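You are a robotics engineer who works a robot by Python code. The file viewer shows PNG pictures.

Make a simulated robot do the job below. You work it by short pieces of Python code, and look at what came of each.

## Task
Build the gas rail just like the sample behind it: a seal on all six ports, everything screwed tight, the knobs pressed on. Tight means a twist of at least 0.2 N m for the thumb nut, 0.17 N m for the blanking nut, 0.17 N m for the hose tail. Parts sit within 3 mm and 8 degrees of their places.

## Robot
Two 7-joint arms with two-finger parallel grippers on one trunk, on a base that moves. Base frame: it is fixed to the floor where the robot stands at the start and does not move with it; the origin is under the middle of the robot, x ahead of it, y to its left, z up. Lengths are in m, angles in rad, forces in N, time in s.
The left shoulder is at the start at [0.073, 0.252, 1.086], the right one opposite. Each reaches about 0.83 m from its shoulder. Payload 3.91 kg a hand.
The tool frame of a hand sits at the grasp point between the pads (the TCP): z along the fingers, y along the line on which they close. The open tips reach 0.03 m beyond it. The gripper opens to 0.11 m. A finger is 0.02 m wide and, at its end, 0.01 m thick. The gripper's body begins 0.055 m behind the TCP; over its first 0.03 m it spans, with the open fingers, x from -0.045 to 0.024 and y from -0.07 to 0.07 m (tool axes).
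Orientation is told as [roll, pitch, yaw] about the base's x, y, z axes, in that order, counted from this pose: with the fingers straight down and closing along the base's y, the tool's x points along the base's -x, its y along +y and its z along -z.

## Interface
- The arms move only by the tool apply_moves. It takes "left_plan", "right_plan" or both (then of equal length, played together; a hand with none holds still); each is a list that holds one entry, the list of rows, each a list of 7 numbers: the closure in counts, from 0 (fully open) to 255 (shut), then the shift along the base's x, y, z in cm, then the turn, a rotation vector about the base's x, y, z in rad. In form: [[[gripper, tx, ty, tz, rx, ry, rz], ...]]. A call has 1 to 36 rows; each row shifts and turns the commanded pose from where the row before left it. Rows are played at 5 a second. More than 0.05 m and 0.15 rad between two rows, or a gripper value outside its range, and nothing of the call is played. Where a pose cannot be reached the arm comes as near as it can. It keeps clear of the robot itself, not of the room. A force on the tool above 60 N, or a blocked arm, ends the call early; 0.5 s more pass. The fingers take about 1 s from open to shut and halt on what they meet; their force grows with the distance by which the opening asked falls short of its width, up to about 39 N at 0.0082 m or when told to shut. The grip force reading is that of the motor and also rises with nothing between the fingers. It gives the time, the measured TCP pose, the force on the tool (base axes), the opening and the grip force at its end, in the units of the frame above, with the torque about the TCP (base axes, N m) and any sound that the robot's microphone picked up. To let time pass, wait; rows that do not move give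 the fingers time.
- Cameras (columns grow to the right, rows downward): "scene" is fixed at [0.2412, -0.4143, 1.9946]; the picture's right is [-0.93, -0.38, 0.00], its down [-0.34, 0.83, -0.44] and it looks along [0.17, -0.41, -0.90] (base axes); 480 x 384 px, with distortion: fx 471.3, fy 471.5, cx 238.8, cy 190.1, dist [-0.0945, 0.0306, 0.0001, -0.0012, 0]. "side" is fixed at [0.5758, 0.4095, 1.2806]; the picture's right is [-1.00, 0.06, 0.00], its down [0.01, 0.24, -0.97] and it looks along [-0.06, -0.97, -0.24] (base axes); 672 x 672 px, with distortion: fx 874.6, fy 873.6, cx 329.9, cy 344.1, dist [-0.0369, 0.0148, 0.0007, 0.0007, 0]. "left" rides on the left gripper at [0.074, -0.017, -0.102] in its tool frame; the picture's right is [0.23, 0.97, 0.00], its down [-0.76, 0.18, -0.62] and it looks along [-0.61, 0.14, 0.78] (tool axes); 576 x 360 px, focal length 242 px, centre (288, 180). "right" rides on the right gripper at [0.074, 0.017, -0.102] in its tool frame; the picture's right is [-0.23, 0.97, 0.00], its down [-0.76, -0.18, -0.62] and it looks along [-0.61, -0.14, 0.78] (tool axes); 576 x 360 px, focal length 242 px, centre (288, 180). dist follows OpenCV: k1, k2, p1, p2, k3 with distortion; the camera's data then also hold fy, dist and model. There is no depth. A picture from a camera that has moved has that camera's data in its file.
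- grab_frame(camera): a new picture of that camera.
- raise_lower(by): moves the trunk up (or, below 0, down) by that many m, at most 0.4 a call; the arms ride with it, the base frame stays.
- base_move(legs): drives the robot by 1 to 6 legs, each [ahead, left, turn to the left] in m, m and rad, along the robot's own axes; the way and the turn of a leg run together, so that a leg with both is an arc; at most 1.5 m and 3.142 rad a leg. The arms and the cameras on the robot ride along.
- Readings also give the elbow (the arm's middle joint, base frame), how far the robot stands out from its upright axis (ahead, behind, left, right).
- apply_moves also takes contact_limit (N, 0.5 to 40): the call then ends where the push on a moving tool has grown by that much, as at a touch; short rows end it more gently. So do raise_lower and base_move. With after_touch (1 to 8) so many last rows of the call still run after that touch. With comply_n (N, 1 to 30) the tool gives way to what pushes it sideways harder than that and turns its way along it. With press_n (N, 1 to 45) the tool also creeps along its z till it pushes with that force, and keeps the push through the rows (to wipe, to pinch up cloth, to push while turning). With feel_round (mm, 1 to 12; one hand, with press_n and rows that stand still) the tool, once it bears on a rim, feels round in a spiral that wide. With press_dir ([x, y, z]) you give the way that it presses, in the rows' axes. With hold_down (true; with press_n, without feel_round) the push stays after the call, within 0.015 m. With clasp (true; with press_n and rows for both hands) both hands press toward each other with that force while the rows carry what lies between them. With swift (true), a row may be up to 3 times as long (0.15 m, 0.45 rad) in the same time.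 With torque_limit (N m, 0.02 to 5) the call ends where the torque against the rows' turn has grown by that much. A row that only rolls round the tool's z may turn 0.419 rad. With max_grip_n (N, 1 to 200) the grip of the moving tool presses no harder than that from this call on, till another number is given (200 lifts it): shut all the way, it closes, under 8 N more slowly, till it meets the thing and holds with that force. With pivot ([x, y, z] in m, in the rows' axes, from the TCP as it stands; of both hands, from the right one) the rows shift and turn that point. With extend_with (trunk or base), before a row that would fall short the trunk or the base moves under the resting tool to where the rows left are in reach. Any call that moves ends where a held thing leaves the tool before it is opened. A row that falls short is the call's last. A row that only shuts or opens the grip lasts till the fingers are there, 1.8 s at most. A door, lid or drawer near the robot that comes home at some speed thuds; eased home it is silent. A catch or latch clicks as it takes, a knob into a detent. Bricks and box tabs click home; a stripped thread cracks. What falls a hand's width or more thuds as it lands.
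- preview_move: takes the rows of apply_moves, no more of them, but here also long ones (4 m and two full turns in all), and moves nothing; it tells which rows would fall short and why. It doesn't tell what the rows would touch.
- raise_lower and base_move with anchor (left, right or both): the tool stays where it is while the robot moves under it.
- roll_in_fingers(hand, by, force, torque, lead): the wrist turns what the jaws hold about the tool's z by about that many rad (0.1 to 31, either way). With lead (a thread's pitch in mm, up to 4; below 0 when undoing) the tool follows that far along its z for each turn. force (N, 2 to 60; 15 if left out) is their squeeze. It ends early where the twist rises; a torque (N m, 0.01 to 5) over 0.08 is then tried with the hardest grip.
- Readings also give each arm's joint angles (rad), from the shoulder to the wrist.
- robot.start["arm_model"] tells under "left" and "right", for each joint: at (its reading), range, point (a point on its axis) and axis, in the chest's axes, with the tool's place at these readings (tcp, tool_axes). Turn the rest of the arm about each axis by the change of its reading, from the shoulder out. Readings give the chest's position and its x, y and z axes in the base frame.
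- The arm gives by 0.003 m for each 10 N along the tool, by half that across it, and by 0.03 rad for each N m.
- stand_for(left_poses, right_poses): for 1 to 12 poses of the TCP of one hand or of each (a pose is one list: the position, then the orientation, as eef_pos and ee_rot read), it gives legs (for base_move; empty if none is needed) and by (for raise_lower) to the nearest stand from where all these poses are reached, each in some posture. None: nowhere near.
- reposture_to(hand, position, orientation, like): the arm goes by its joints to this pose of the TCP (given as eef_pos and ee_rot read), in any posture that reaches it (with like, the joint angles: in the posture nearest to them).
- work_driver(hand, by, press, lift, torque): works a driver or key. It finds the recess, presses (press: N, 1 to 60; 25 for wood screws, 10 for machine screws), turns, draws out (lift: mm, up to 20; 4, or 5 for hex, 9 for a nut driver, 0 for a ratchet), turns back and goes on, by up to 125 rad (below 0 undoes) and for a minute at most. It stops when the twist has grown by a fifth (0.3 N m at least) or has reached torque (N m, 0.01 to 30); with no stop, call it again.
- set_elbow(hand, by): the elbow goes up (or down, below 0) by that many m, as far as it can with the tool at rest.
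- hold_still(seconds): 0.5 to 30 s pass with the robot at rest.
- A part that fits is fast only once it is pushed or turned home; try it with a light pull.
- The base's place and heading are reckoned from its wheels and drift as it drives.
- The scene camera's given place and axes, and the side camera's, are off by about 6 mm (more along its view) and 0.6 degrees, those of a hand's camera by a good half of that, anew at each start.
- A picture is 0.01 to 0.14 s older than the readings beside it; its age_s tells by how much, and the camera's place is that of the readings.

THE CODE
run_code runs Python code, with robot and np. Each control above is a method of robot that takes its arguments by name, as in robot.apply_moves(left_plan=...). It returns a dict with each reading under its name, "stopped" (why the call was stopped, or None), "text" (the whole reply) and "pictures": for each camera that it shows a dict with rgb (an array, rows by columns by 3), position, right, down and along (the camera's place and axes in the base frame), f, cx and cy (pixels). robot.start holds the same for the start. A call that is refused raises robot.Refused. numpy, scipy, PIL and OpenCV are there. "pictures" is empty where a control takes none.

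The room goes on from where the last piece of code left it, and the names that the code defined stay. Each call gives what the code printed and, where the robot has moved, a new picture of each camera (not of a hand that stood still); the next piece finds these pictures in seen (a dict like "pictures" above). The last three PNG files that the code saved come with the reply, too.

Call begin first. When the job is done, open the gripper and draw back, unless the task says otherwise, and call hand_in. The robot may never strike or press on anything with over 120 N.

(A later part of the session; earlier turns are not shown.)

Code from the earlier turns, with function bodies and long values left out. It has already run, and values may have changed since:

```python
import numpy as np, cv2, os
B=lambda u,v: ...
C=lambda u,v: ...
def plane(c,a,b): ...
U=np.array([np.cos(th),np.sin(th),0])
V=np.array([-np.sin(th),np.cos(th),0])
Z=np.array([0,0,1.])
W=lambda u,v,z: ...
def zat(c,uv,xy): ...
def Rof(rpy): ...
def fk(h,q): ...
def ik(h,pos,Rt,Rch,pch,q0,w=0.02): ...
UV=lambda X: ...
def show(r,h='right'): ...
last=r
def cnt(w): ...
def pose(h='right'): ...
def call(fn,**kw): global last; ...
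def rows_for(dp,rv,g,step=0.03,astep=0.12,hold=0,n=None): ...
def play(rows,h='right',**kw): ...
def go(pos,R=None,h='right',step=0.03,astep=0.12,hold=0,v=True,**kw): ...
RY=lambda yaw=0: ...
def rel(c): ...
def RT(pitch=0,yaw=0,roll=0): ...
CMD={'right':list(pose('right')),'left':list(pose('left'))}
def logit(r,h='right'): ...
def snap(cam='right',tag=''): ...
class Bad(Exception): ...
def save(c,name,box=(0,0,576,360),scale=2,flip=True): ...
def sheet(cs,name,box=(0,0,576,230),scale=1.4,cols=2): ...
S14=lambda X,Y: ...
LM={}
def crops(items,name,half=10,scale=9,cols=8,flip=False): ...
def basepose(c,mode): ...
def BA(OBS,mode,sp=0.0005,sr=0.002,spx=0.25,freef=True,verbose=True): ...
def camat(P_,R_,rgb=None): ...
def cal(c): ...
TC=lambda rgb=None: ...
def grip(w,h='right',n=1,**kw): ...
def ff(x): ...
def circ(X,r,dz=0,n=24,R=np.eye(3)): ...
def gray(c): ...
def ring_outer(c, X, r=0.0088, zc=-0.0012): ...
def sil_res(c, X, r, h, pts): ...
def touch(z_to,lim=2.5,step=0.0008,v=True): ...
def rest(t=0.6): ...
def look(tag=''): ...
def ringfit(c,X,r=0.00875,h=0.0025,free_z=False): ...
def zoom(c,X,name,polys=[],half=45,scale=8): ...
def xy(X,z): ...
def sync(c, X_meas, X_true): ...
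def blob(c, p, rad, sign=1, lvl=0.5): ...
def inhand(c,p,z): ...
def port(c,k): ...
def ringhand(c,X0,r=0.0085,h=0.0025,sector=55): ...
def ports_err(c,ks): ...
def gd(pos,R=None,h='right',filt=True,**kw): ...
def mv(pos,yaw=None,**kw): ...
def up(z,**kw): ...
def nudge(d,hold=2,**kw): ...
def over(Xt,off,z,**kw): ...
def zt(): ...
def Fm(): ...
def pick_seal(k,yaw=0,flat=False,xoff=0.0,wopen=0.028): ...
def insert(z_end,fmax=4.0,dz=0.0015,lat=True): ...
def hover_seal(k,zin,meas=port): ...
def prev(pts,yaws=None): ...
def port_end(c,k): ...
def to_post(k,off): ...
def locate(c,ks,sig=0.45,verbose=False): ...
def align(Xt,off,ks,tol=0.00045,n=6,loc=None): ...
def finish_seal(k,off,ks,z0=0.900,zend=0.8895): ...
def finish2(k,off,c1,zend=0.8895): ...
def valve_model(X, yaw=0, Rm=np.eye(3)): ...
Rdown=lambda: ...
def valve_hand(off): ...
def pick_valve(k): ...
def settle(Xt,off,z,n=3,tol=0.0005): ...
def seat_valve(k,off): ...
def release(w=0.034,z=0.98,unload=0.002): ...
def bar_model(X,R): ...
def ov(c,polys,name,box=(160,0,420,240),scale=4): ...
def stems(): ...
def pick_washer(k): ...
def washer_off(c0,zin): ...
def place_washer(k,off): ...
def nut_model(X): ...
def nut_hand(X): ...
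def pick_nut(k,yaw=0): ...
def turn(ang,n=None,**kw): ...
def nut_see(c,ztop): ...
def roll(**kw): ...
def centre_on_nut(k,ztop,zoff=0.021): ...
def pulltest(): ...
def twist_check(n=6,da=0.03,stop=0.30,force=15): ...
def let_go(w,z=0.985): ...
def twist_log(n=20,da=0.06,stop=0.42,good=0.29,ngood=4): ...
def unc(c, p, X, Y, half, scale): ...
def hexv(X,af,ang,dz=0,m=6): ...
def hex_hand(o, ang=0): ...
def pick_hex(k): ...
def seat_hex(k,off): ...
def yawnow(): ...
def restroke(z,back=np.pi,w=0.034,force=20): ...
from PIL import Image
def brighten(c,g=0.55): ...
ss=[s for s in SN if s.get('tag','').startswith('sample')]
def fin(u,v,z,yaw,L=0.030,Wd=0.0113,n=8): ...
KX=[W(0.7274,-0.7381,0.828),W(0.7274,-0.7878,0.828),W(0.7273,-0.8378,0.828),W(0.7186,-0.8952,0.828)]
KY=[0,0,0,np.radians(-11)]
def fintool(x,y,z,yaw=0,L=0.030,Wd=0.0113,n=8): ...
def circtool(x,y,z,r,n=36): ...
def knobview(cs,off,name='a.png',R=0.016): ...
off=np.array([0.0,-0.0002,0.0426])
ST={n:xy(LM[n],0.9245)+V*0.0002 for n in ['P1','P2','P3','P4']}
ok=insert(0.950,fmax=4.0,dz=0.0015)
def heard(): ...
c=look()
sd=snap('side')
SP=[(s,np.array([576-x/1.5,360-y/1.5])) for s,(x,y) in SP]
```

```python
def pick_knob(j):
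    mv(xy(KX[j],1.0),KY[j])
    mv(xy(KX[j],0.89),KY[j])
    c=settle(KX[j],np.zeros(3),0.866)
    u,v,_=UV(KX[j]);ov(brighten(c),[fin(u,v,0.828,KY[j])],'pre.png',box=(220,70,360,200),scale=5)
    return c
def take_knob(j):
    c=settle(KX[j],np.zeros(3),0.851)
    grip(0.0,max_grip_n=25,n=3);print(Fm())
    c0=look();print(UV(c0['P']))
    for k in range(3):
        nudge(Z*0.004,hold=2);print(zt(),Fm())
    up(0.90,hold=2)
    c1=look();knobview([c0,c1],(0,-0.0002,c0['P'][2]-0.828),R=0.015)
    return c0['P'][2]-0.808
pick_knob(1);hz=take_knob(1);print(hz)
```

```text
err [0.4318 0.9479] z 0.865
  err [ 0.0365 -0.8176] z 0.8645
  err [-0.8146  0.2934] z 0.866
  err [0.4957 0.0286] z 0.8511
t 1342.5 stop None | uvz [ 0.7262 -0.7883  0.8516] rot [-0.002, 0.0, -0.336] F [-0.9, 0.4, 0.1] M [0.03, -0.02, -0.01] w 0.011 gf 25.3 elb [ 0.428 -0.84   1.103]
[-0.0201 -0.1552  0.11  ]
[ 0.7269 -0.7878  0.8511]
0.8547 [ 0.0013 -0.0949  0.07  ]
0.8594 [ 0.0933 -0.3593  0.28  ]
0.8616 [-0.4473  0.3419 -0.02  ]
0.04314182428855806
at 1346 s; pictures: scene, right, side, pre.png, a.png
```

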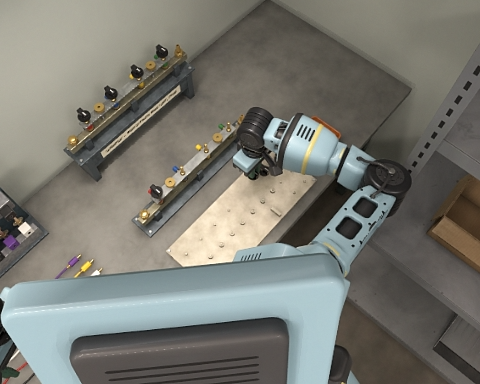

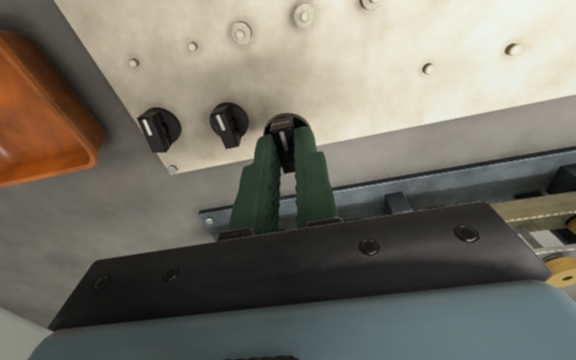

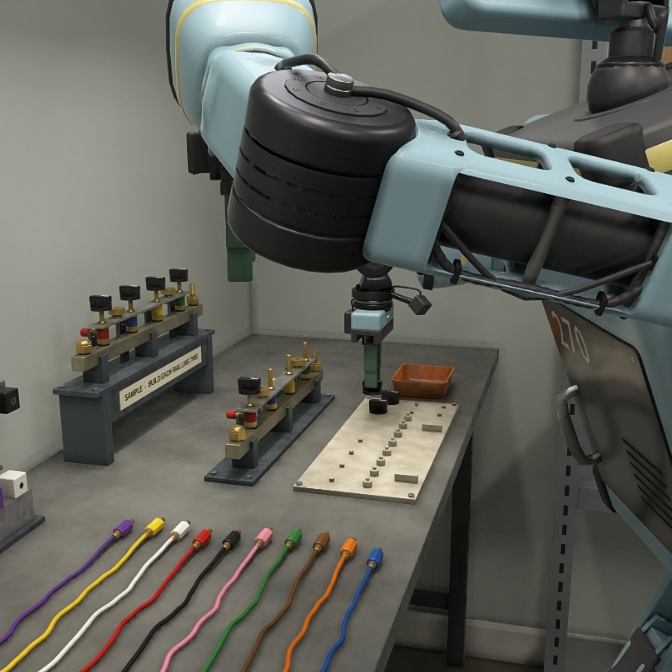

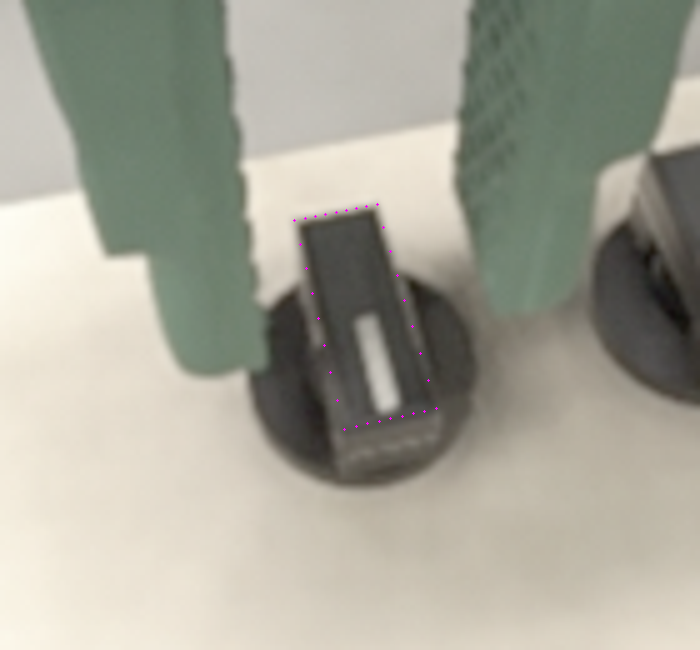

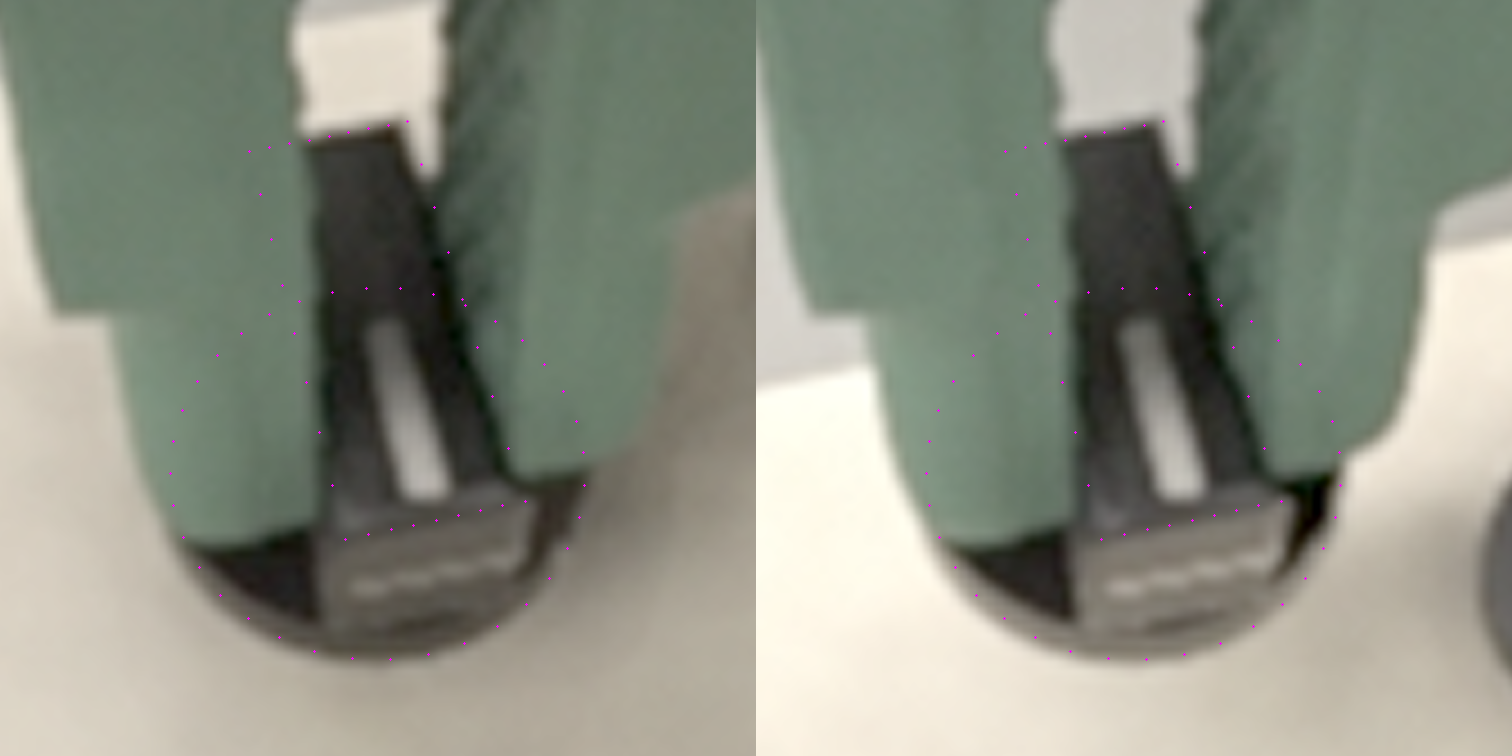

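```python
def put_knob(n,off):
    up(1.0)
    mv(xy(ST[n],1.0),0)
    c=settle(ST[n],off,0.973)
    zs=0.9114+off[2];snaps=[]
    for k in range(22):
        F=Fm();l=np.zeros(3)
        if np.hypot(F[0],F[1])>1.2 and F[2]<3: l=(U*F[0]+V*F[1])*0.0002
        nudge(-Z*(0.002 if CMD['right'][0][2]>zs+0.004 else 0.0013)+l,hold=3);F=Fm();snaps+=heard()
        print('  z',zt(),'cmd',CMD['right'][0][2].round(4),'F',F.round(1),heard())
        if F[2]>3.5 and zt()>zs+0.002: print('early contact');return False
        if F[2]>8.5 or CMD['right'][0][2]<zs-0.0035:break
    print('snaps',snaps,'underside',zt()-off[2])
    if not snaps: return False
    z0=zt();nudge(Z*(z0-CMD['right'][0][2]),hold=3);print(zt(),Fm().round(1))
    for k in range(4):
        nudge(Z*0.0011,hold=3);print('  pull',zt(),CMD['right'][0][2].round(4),Fm().round(1),heard())
        if Fm()[2]<-1.8:break
    held=Fm()[2]<-1.8
    nudge(Z*(z0-CMD['right'][0][2]),hold=2);print(Fm().round(1),'yaw',yawnow())
    return held
ok=put_knob('P2',np.array([0.0002,0.0,hz]));print(ok)
if ok: let_go(0.026,1.0)
```

```text
err [ 0.348  -0.0203] z 0.9711
  z 0.9702 cmd 0.9704 F [ 0.1 -0.2 -0.4] []
  z 0.9677 cmd 0.9684 F [ 0.4 -0.2  0.1] []
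  z 0.9664 cmd 0.9664 F [-0.2 -0.1 -0.8] []
  z 0.9647 cmd 0.9644 F [ 0.3 -0.2  0.8] []
  z 0.9629 cmd 0.9624 F [ 0.2  0.3 -0.5] []
  z 0.9613 cmd 0.9604 F [-1.   1.   0.6] []
  z 0.9588 cmd 0.9584 F [-0.3  0.6  0. ] []
  z 0.9571 cmd 0.9571 F [-0.2 -0.1 -0.1] []
  z 0.9574 cmd 0.9558 F [-0.1  0.4 -0.5] []
  z 0.9545 cmd 0.9545 F [0.2 0.  0.1] []
  z 0.9546 cmd 0.9532 F [-1.2  0.1  2.7] ['heard: snap']
  z 0.9546 cmd 0.9519 F [-2.  -2.3  7.1] []
  z 0.9546 cmd 0.9506 F [-1.4 -1.6  9.2] []
snaps ['heard: snap'] underside 0.9114581757114419
0.9546 [-1.7 -1.   0.3]
  pull 0.9546 0.9557 [-2.5 -1.3 -2.5] []
[-2.  -1.9 -0.1] yaw 0.0011032163829112207
True
t 1365.1 stop None | uvz [ 0.8588 -0.6556  0.9554] rot [0.007, 0.002, -0.336] F [0.2, 1.5, 0.2] M [-0.01, 0.01, 0.02] w 0.0259 gf 0.0 elb [ 0.598 -0.804  1.203]
at 1367 s; pictures: scene, right, side
```

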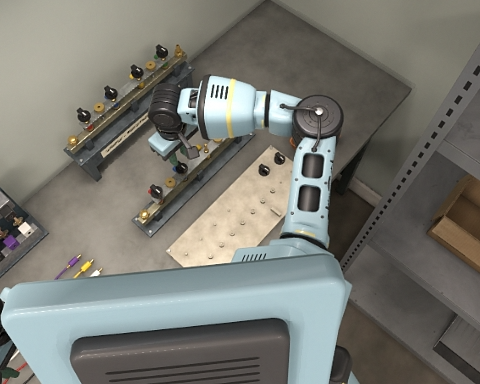

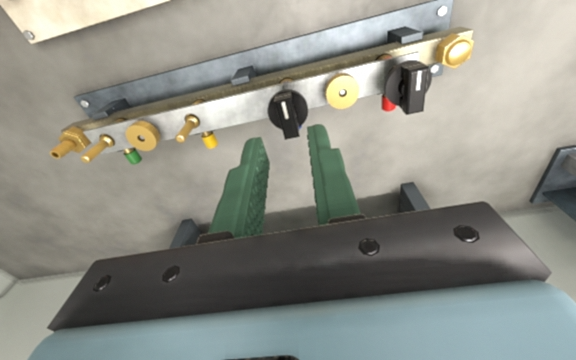

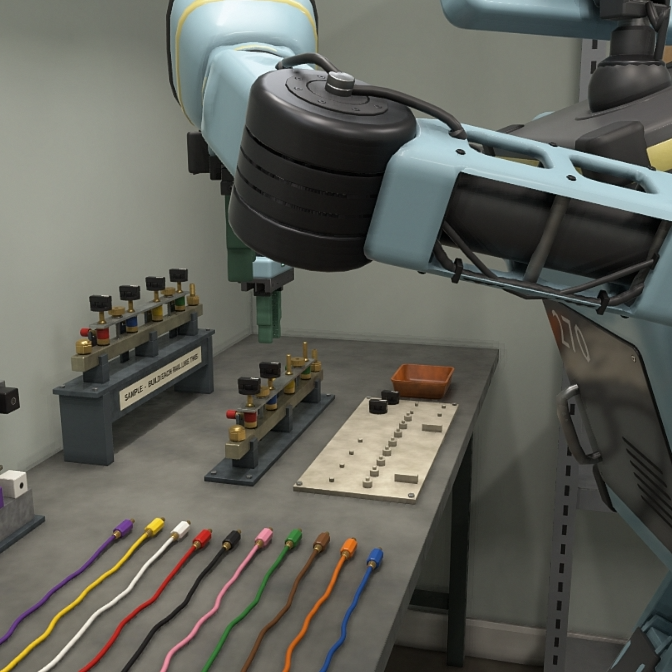

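```python
pick_knob(2);hz=take_knob(2);print(hz)
```

```text
err [-0.0182  0.6696] z 0.8661
  err [-0.1987  0.7448] z 0.8661
  err [-0.1139 -0.8022] z 0.865
  err [-0.0038 -0.215 ] z 0.85
t 1375.5 stop None | uvz [ 0.7278 -0.838   0.8501] rot [0.0, -0.002, -0.336] F [-0.8, 0.2, -0.6] M [0.03, -0.01, 0.01] w 0.0111 gf 23.7 elb [ 0.425 -0.842  1.102]
[0.2143 0.0535 0.1   ]
[ 0.728  -0.838   0.8503]
0.8549 [0.0032 0.2341 0.49  ]
0.8589 [ 0.1648 -0.2603 -0.23  ]
0.8633 [-0.2812 -0.2568  0.19  ]
0.0422765225587215
at 1379 s; pictures: scene, right, side, pre.png, a.png
```

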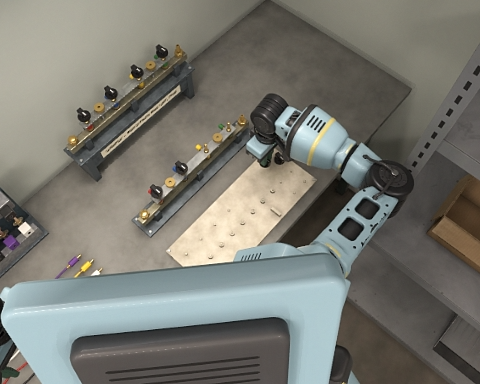

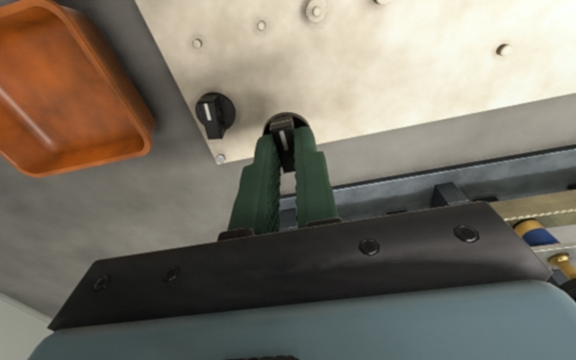

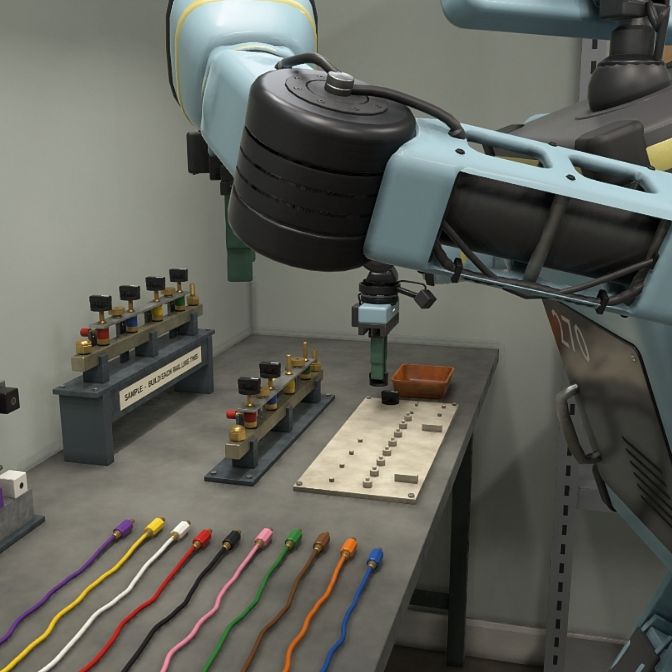

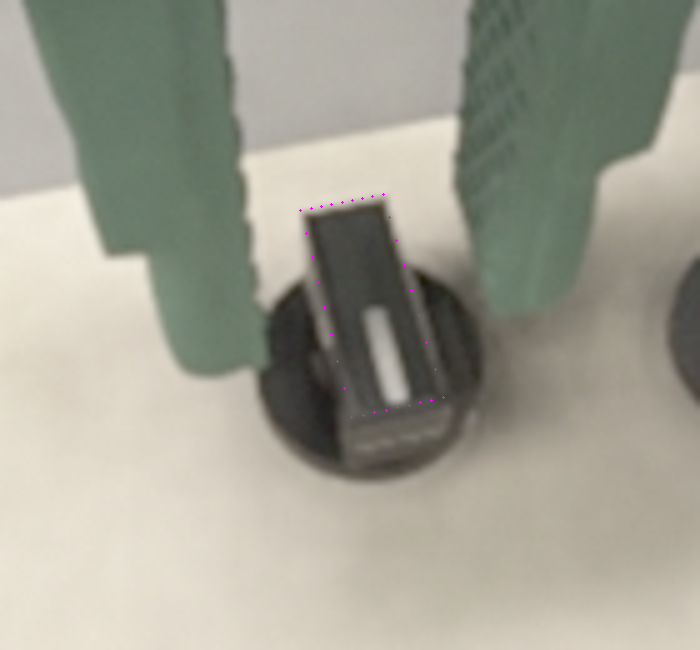

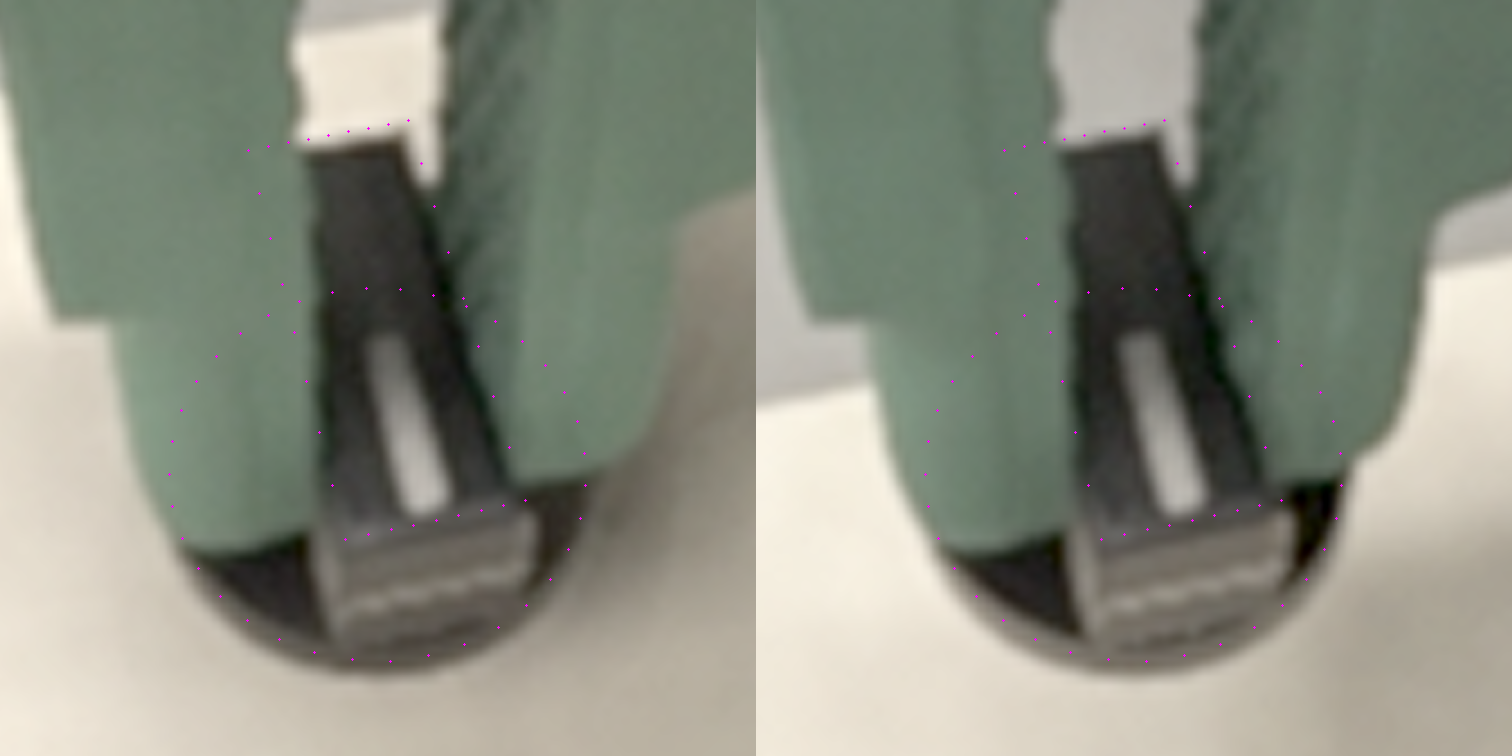

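```python
ok=put_knob('P3',np.array([0.001,0.0,hz]));print(ok)
if ok: let_go(0.026,1.0)
```

```text
err [0.1308 0.6363] z 0.9729
  err [-0.8164  0.5243] z 0.9725
  err [ 0.5944 -0.6323] z 0.9728
  z 0.9721 cmd 0.9711 F [-0.1 -0.1 -0.2] []
  z 0.969 cmd 0.9691 F [ 0.4 -0.1 -0. ] []
  z 0.9675 cmd 0.9671 F [ 0.  -0.2  0.1] []
  z 0.9648 cmd 0.9651 F [ 0.2  0.1 -0.4] []
  z 0.9631 cmd 0.9631 F [ 0.3 -0.2 -0.3] []
  z 0.9604 cmd 0.9611 F [-0.2 -0.2 -0.4] []
  z 0.9592 cmd 0.9591 F [ 0.3  0.2 -0.2] []
  z 0.956 cmd 0.9571 F [-0.  -0.1 -0.3] []
  z 0.9551 cmd 0.9558 F [ 0.2  0.  -0.4] []
  z 0.9551 cmd 0.9545 F [-0.3  0.3  0.1] []
  z 0.9541 cmd 0.9532 F [-0.   0.2  1.4] []
  z 0.9543 cmd 0.9519 F [ 0.2 -2.1  5.5] ['heard: snap']
  z 0.9543 cmd 0.9506 F [-0.8 -1.6  8.6] []
snaps ['heard: snap'] underside 0.9120234774412785
0.9543 [ 0.1 -0.1  0.7]
  pull 0.9543 0.9554 [ 0.1  0.6 -2.8] []
[-0.4  0.4 -1.1] yaw -0.000896783617088559
True
t 1399.5 stop None | uvz [ 0.8587 -0.7477  0.9544] rot [0.0, -0.002, -0.336] F [-1.1, -0.5, 0.3] M [-0.01, 0.02, 0.01] w 0.026 gf 0.0 elb [ 0.564 -0.823  1.182]
at 1402 s; pictures: scene, right, side
```

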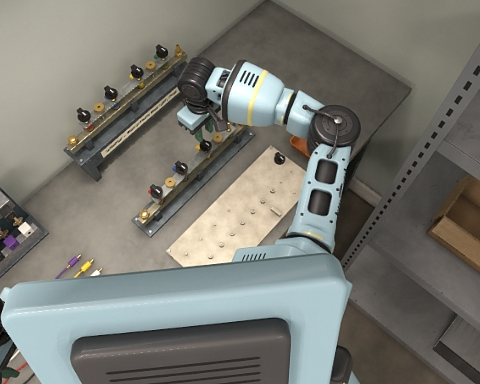

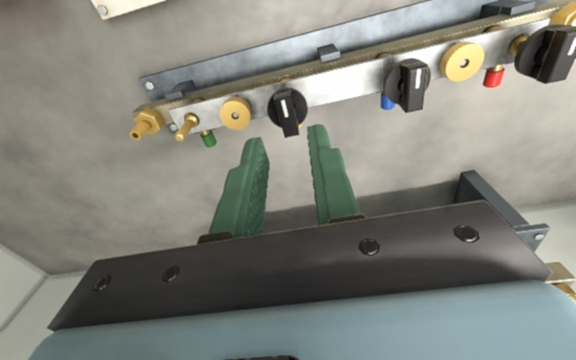

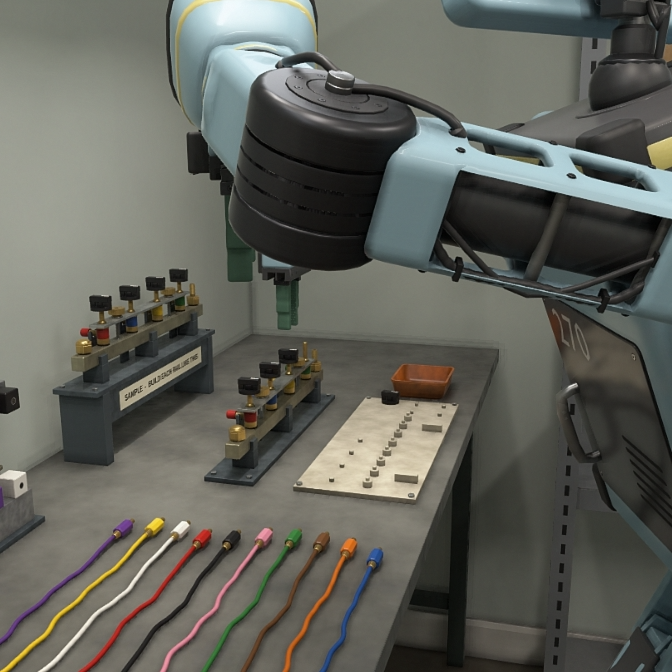

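```python
c=pick_knob(3);print(UV(np.array(last['right_elbow'])),Fm())
```

```text
err [ 0.699  -0.9811] z 0.8653
  err [-0.4411  1.2214] z 0.8661
  err [-0.2288 -0.2717] z 0.8661
[ 0.4173 -0.8401  1.0937] [ 0.0604 -0.0213 -0.19  ]
at 1407 s; pictures: scene, right, side, pre.png
```

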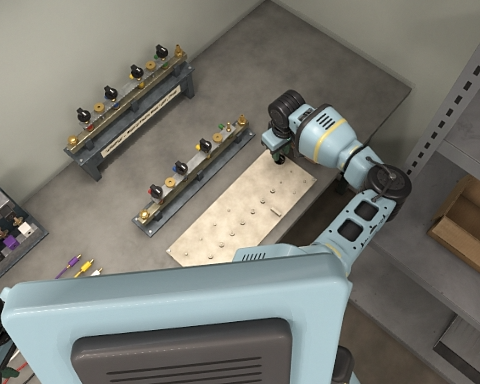

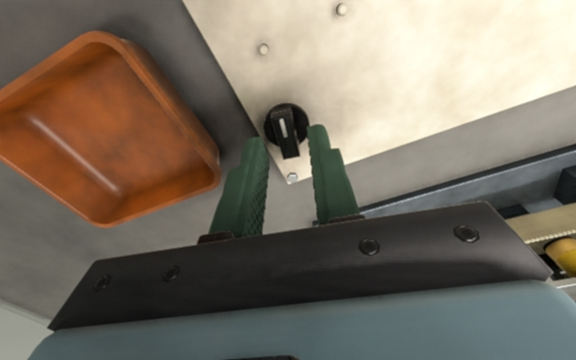

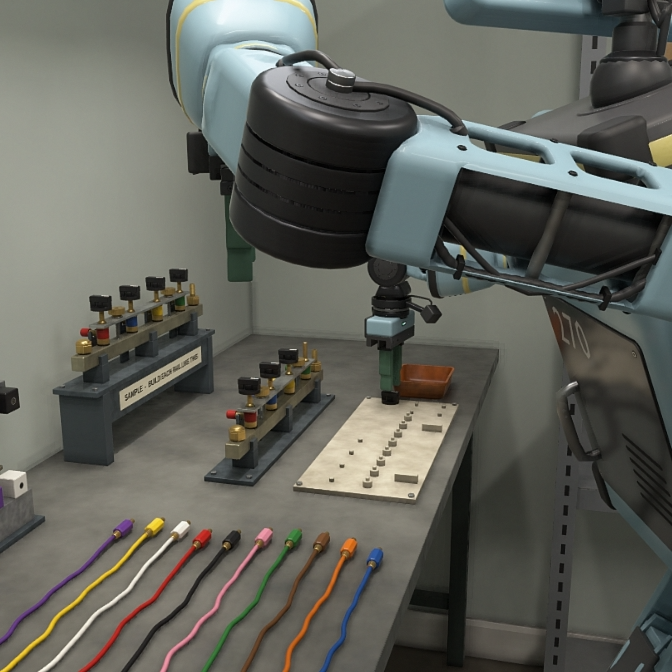

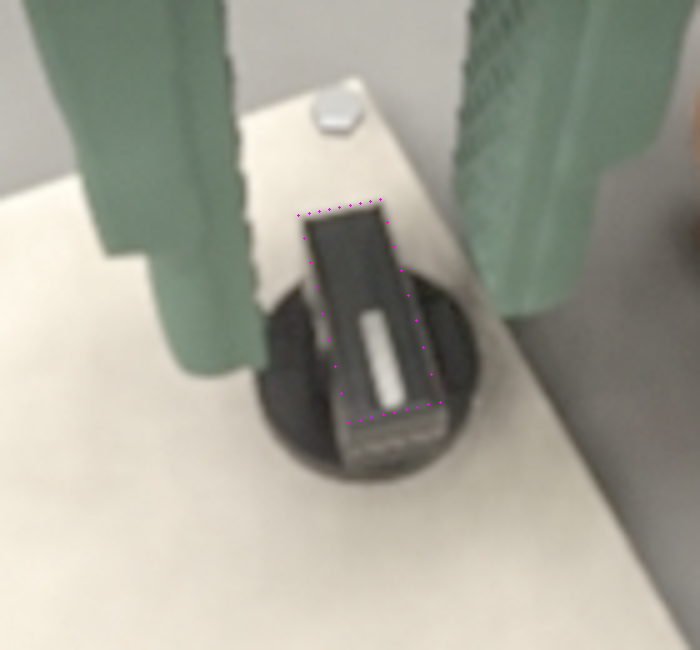

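```python
KX[3]=KX[3]-U*0.0004
hz=take_knob(3);print(hz)
```

```text
err [ 0.42   -0.2003] z 0.8513
t 1409.7 stop None | uvz [ 0.7173 -0.8951  0.8522] rot [-0.003, -0.006, -0.523] F [-0.2, 0.0, -0.9] M [-0.02, -0.02, -0.01] w 0.0108 gf 21.5 elb [ 0.419 -0.837  1.089]
[ 0.0608 -0.053  -0.15  ]
[ 0.7178 -0.895   0.8513]
0.8552 [-0.179  -0.0941 -0.38  ]
0.8588 [ 0.2477 -0.3161  0.07  ]
0.8629 [ 0.2299  0.0695 -0.37  ]
0.04328512487076741
at 1413 s; pictures: scene, right, side, a.png
```

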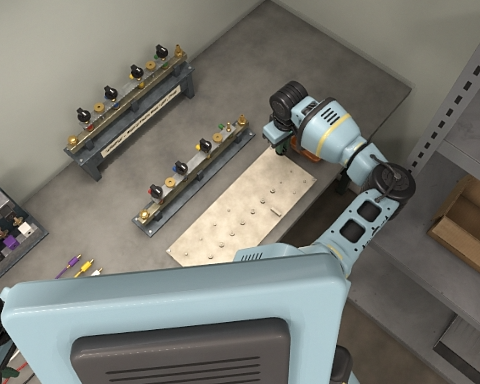

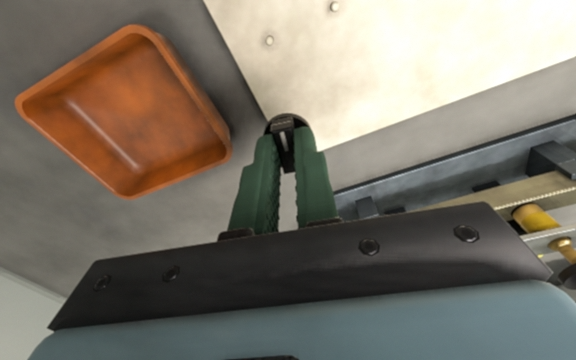

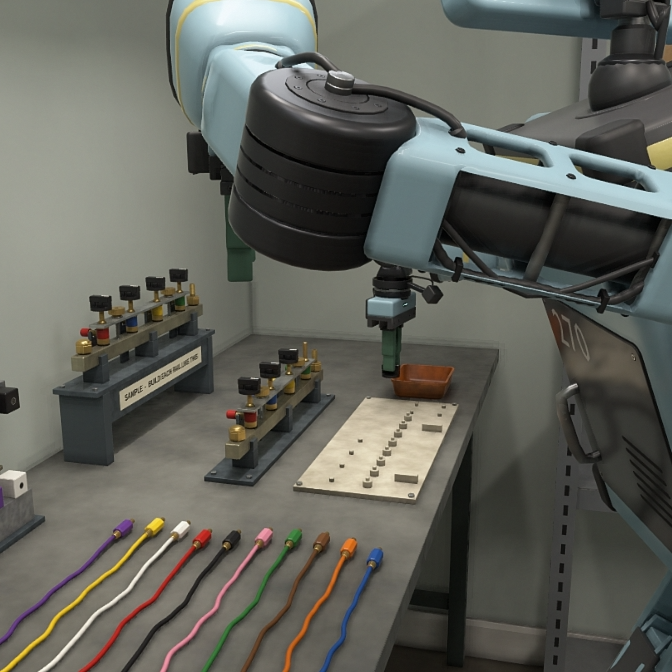

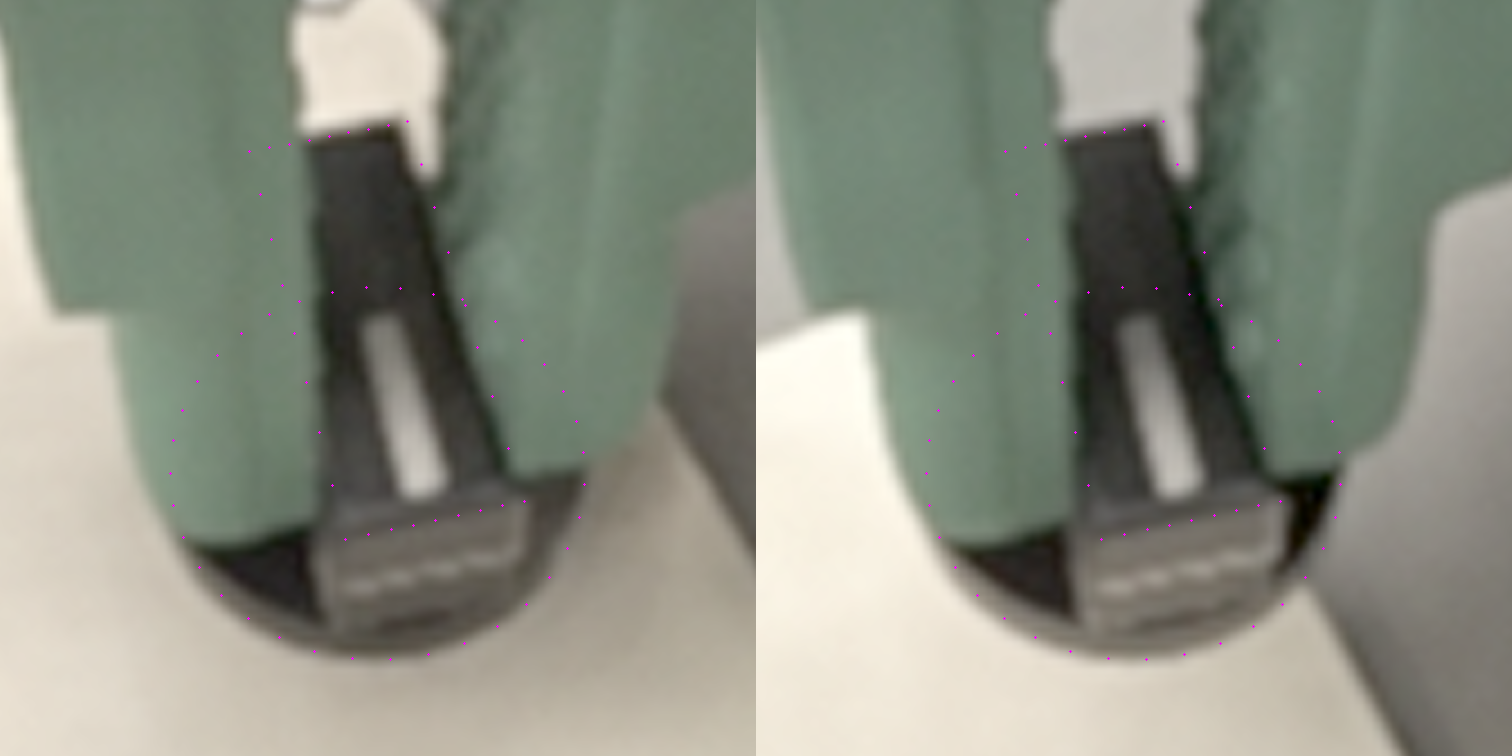

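```python
ok=put_knob('P4',np.array([0.0,0.0,hz]));print(ok)
if ok: let_go(0.026,1.0)
```

```text
err [ 0.205  -0.0532] z 0.9722
  z 0.9699 cmd 0.9705 F [-0.4  0.  -0.2] []
  z 0.968 cmd 0.9685 F [ 0.1  0.4 -0.2] []
  z 0.9662 cmd 0.9665 F [-0.2 -0.3 -0.3] []
  z 0.9645 cmd 0.9645 F [-0.1 -0.1 -0.6] []
  z 0.9632 cmd 0.9625 F [-0.  -0.  -0.3] []
  z 0.9611 cmd 0.9605 F [ 0.4  0.1 -0.4] []
  z 0.9579 cmd 0.9585 F [-0.   0.2 -0. ] []
  z 0.9582 cmd 0.9572 F [-0.2 -0.6 -0.6] []
  z 0.9562 cmd 0.9559 F [ 0.2  0.2 -0.4] []
  z 0.9551 cmd 0.9546 F [-0.2 -0.1  0. ] []
  z 0.9547 cmd 0.9533 F [-0.3 -0.6  2.6] []
  z 0.9549 cmd 0.952 F [-1.1 -1.1  5.3] ['heard: snap']
  z 0.9549 cmd 0.9507 F [-2.  -1.4  8.2] []
snaps ['heard: snap'] underside 0.9116148751292326
0.9549 [-1.3  0.1  0.2]
  pull 0.9549 0.956 [-0.9  0.7 -3.2] []
[-1.   1.2 -3. ] yaw -0.002896783617088783
True
t 1432.1 stop None | uvz [ 0.8596 -0.8367  0.9554] rot [0.002, 0.0, -0.338] F [-0.7, 0.3, -0.4] M [0.03, -0.02, -0.02] w 0.026 gf 0.1 elb [ 0.552 -0.827  1.181]
at 1434 s; pictures: scene, right, side
```

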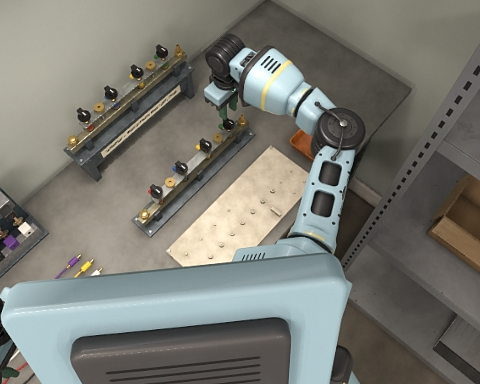

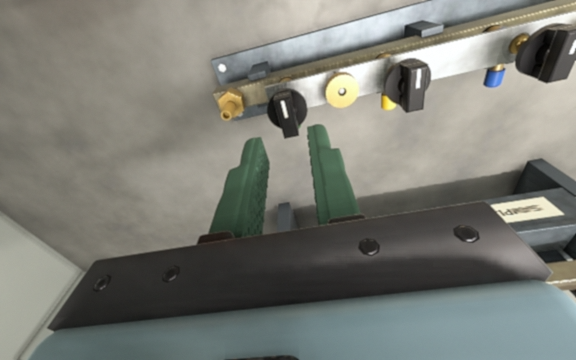

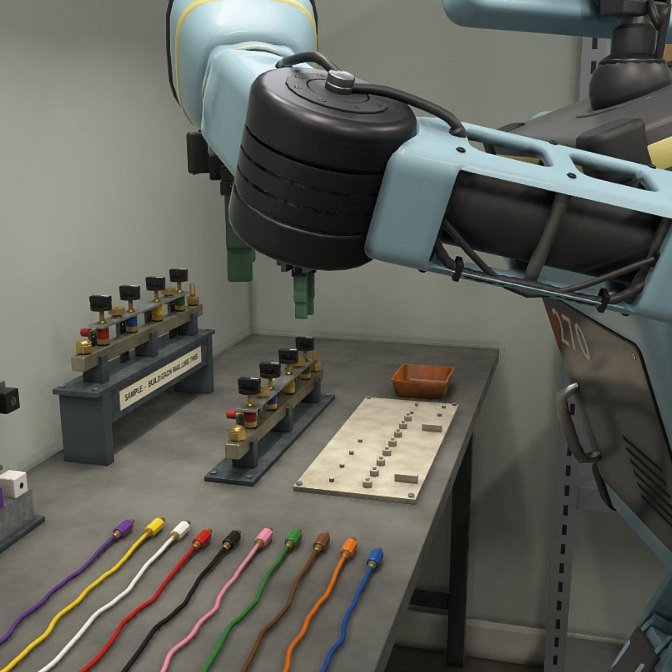

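```python
grip(0.10)
FV=[]
for u,v,z in [(0.81,-0.83,1.0),(0.81,-0.70,1.0),(0.81,-0.57,1.0)]:
    mv(W(u,v,z),0,hold=3);FV.append(look())
ims=[]
for c in FV:
    polys=[fin(UV(ST[n])[0],UV(ST[n])[1],0.9315,0,n=4) for n in ST]
    ims.append(ov(brighten(c,0.8),polys,None,box=(90,80,490,230),scale=4))
S=Image.new('RGB',(1600,1800))
for i,im in enumerate(ims):S.paste(im,(0,600*i))
S.save('final.png')
sd=snap('side');Image.fromarray(sd['rgb']).crop((60,255,340,490)).resize((1400,1175),Image.BICUBIC).save('side.png')
```

```text
t 1435.2 stop None | uvz [ 0.8596 -0.8368  0.9998] rot [0.002, 0.0, -0.338] F [0.8, -0.8, 1.3] M [0.01, -0.03, -0.01] w 0.0998 gf 0.0 elb [ 0.549 -0.827  1.182]
at 1440 s; pictures: scene, right, side, final.png, side.png
```

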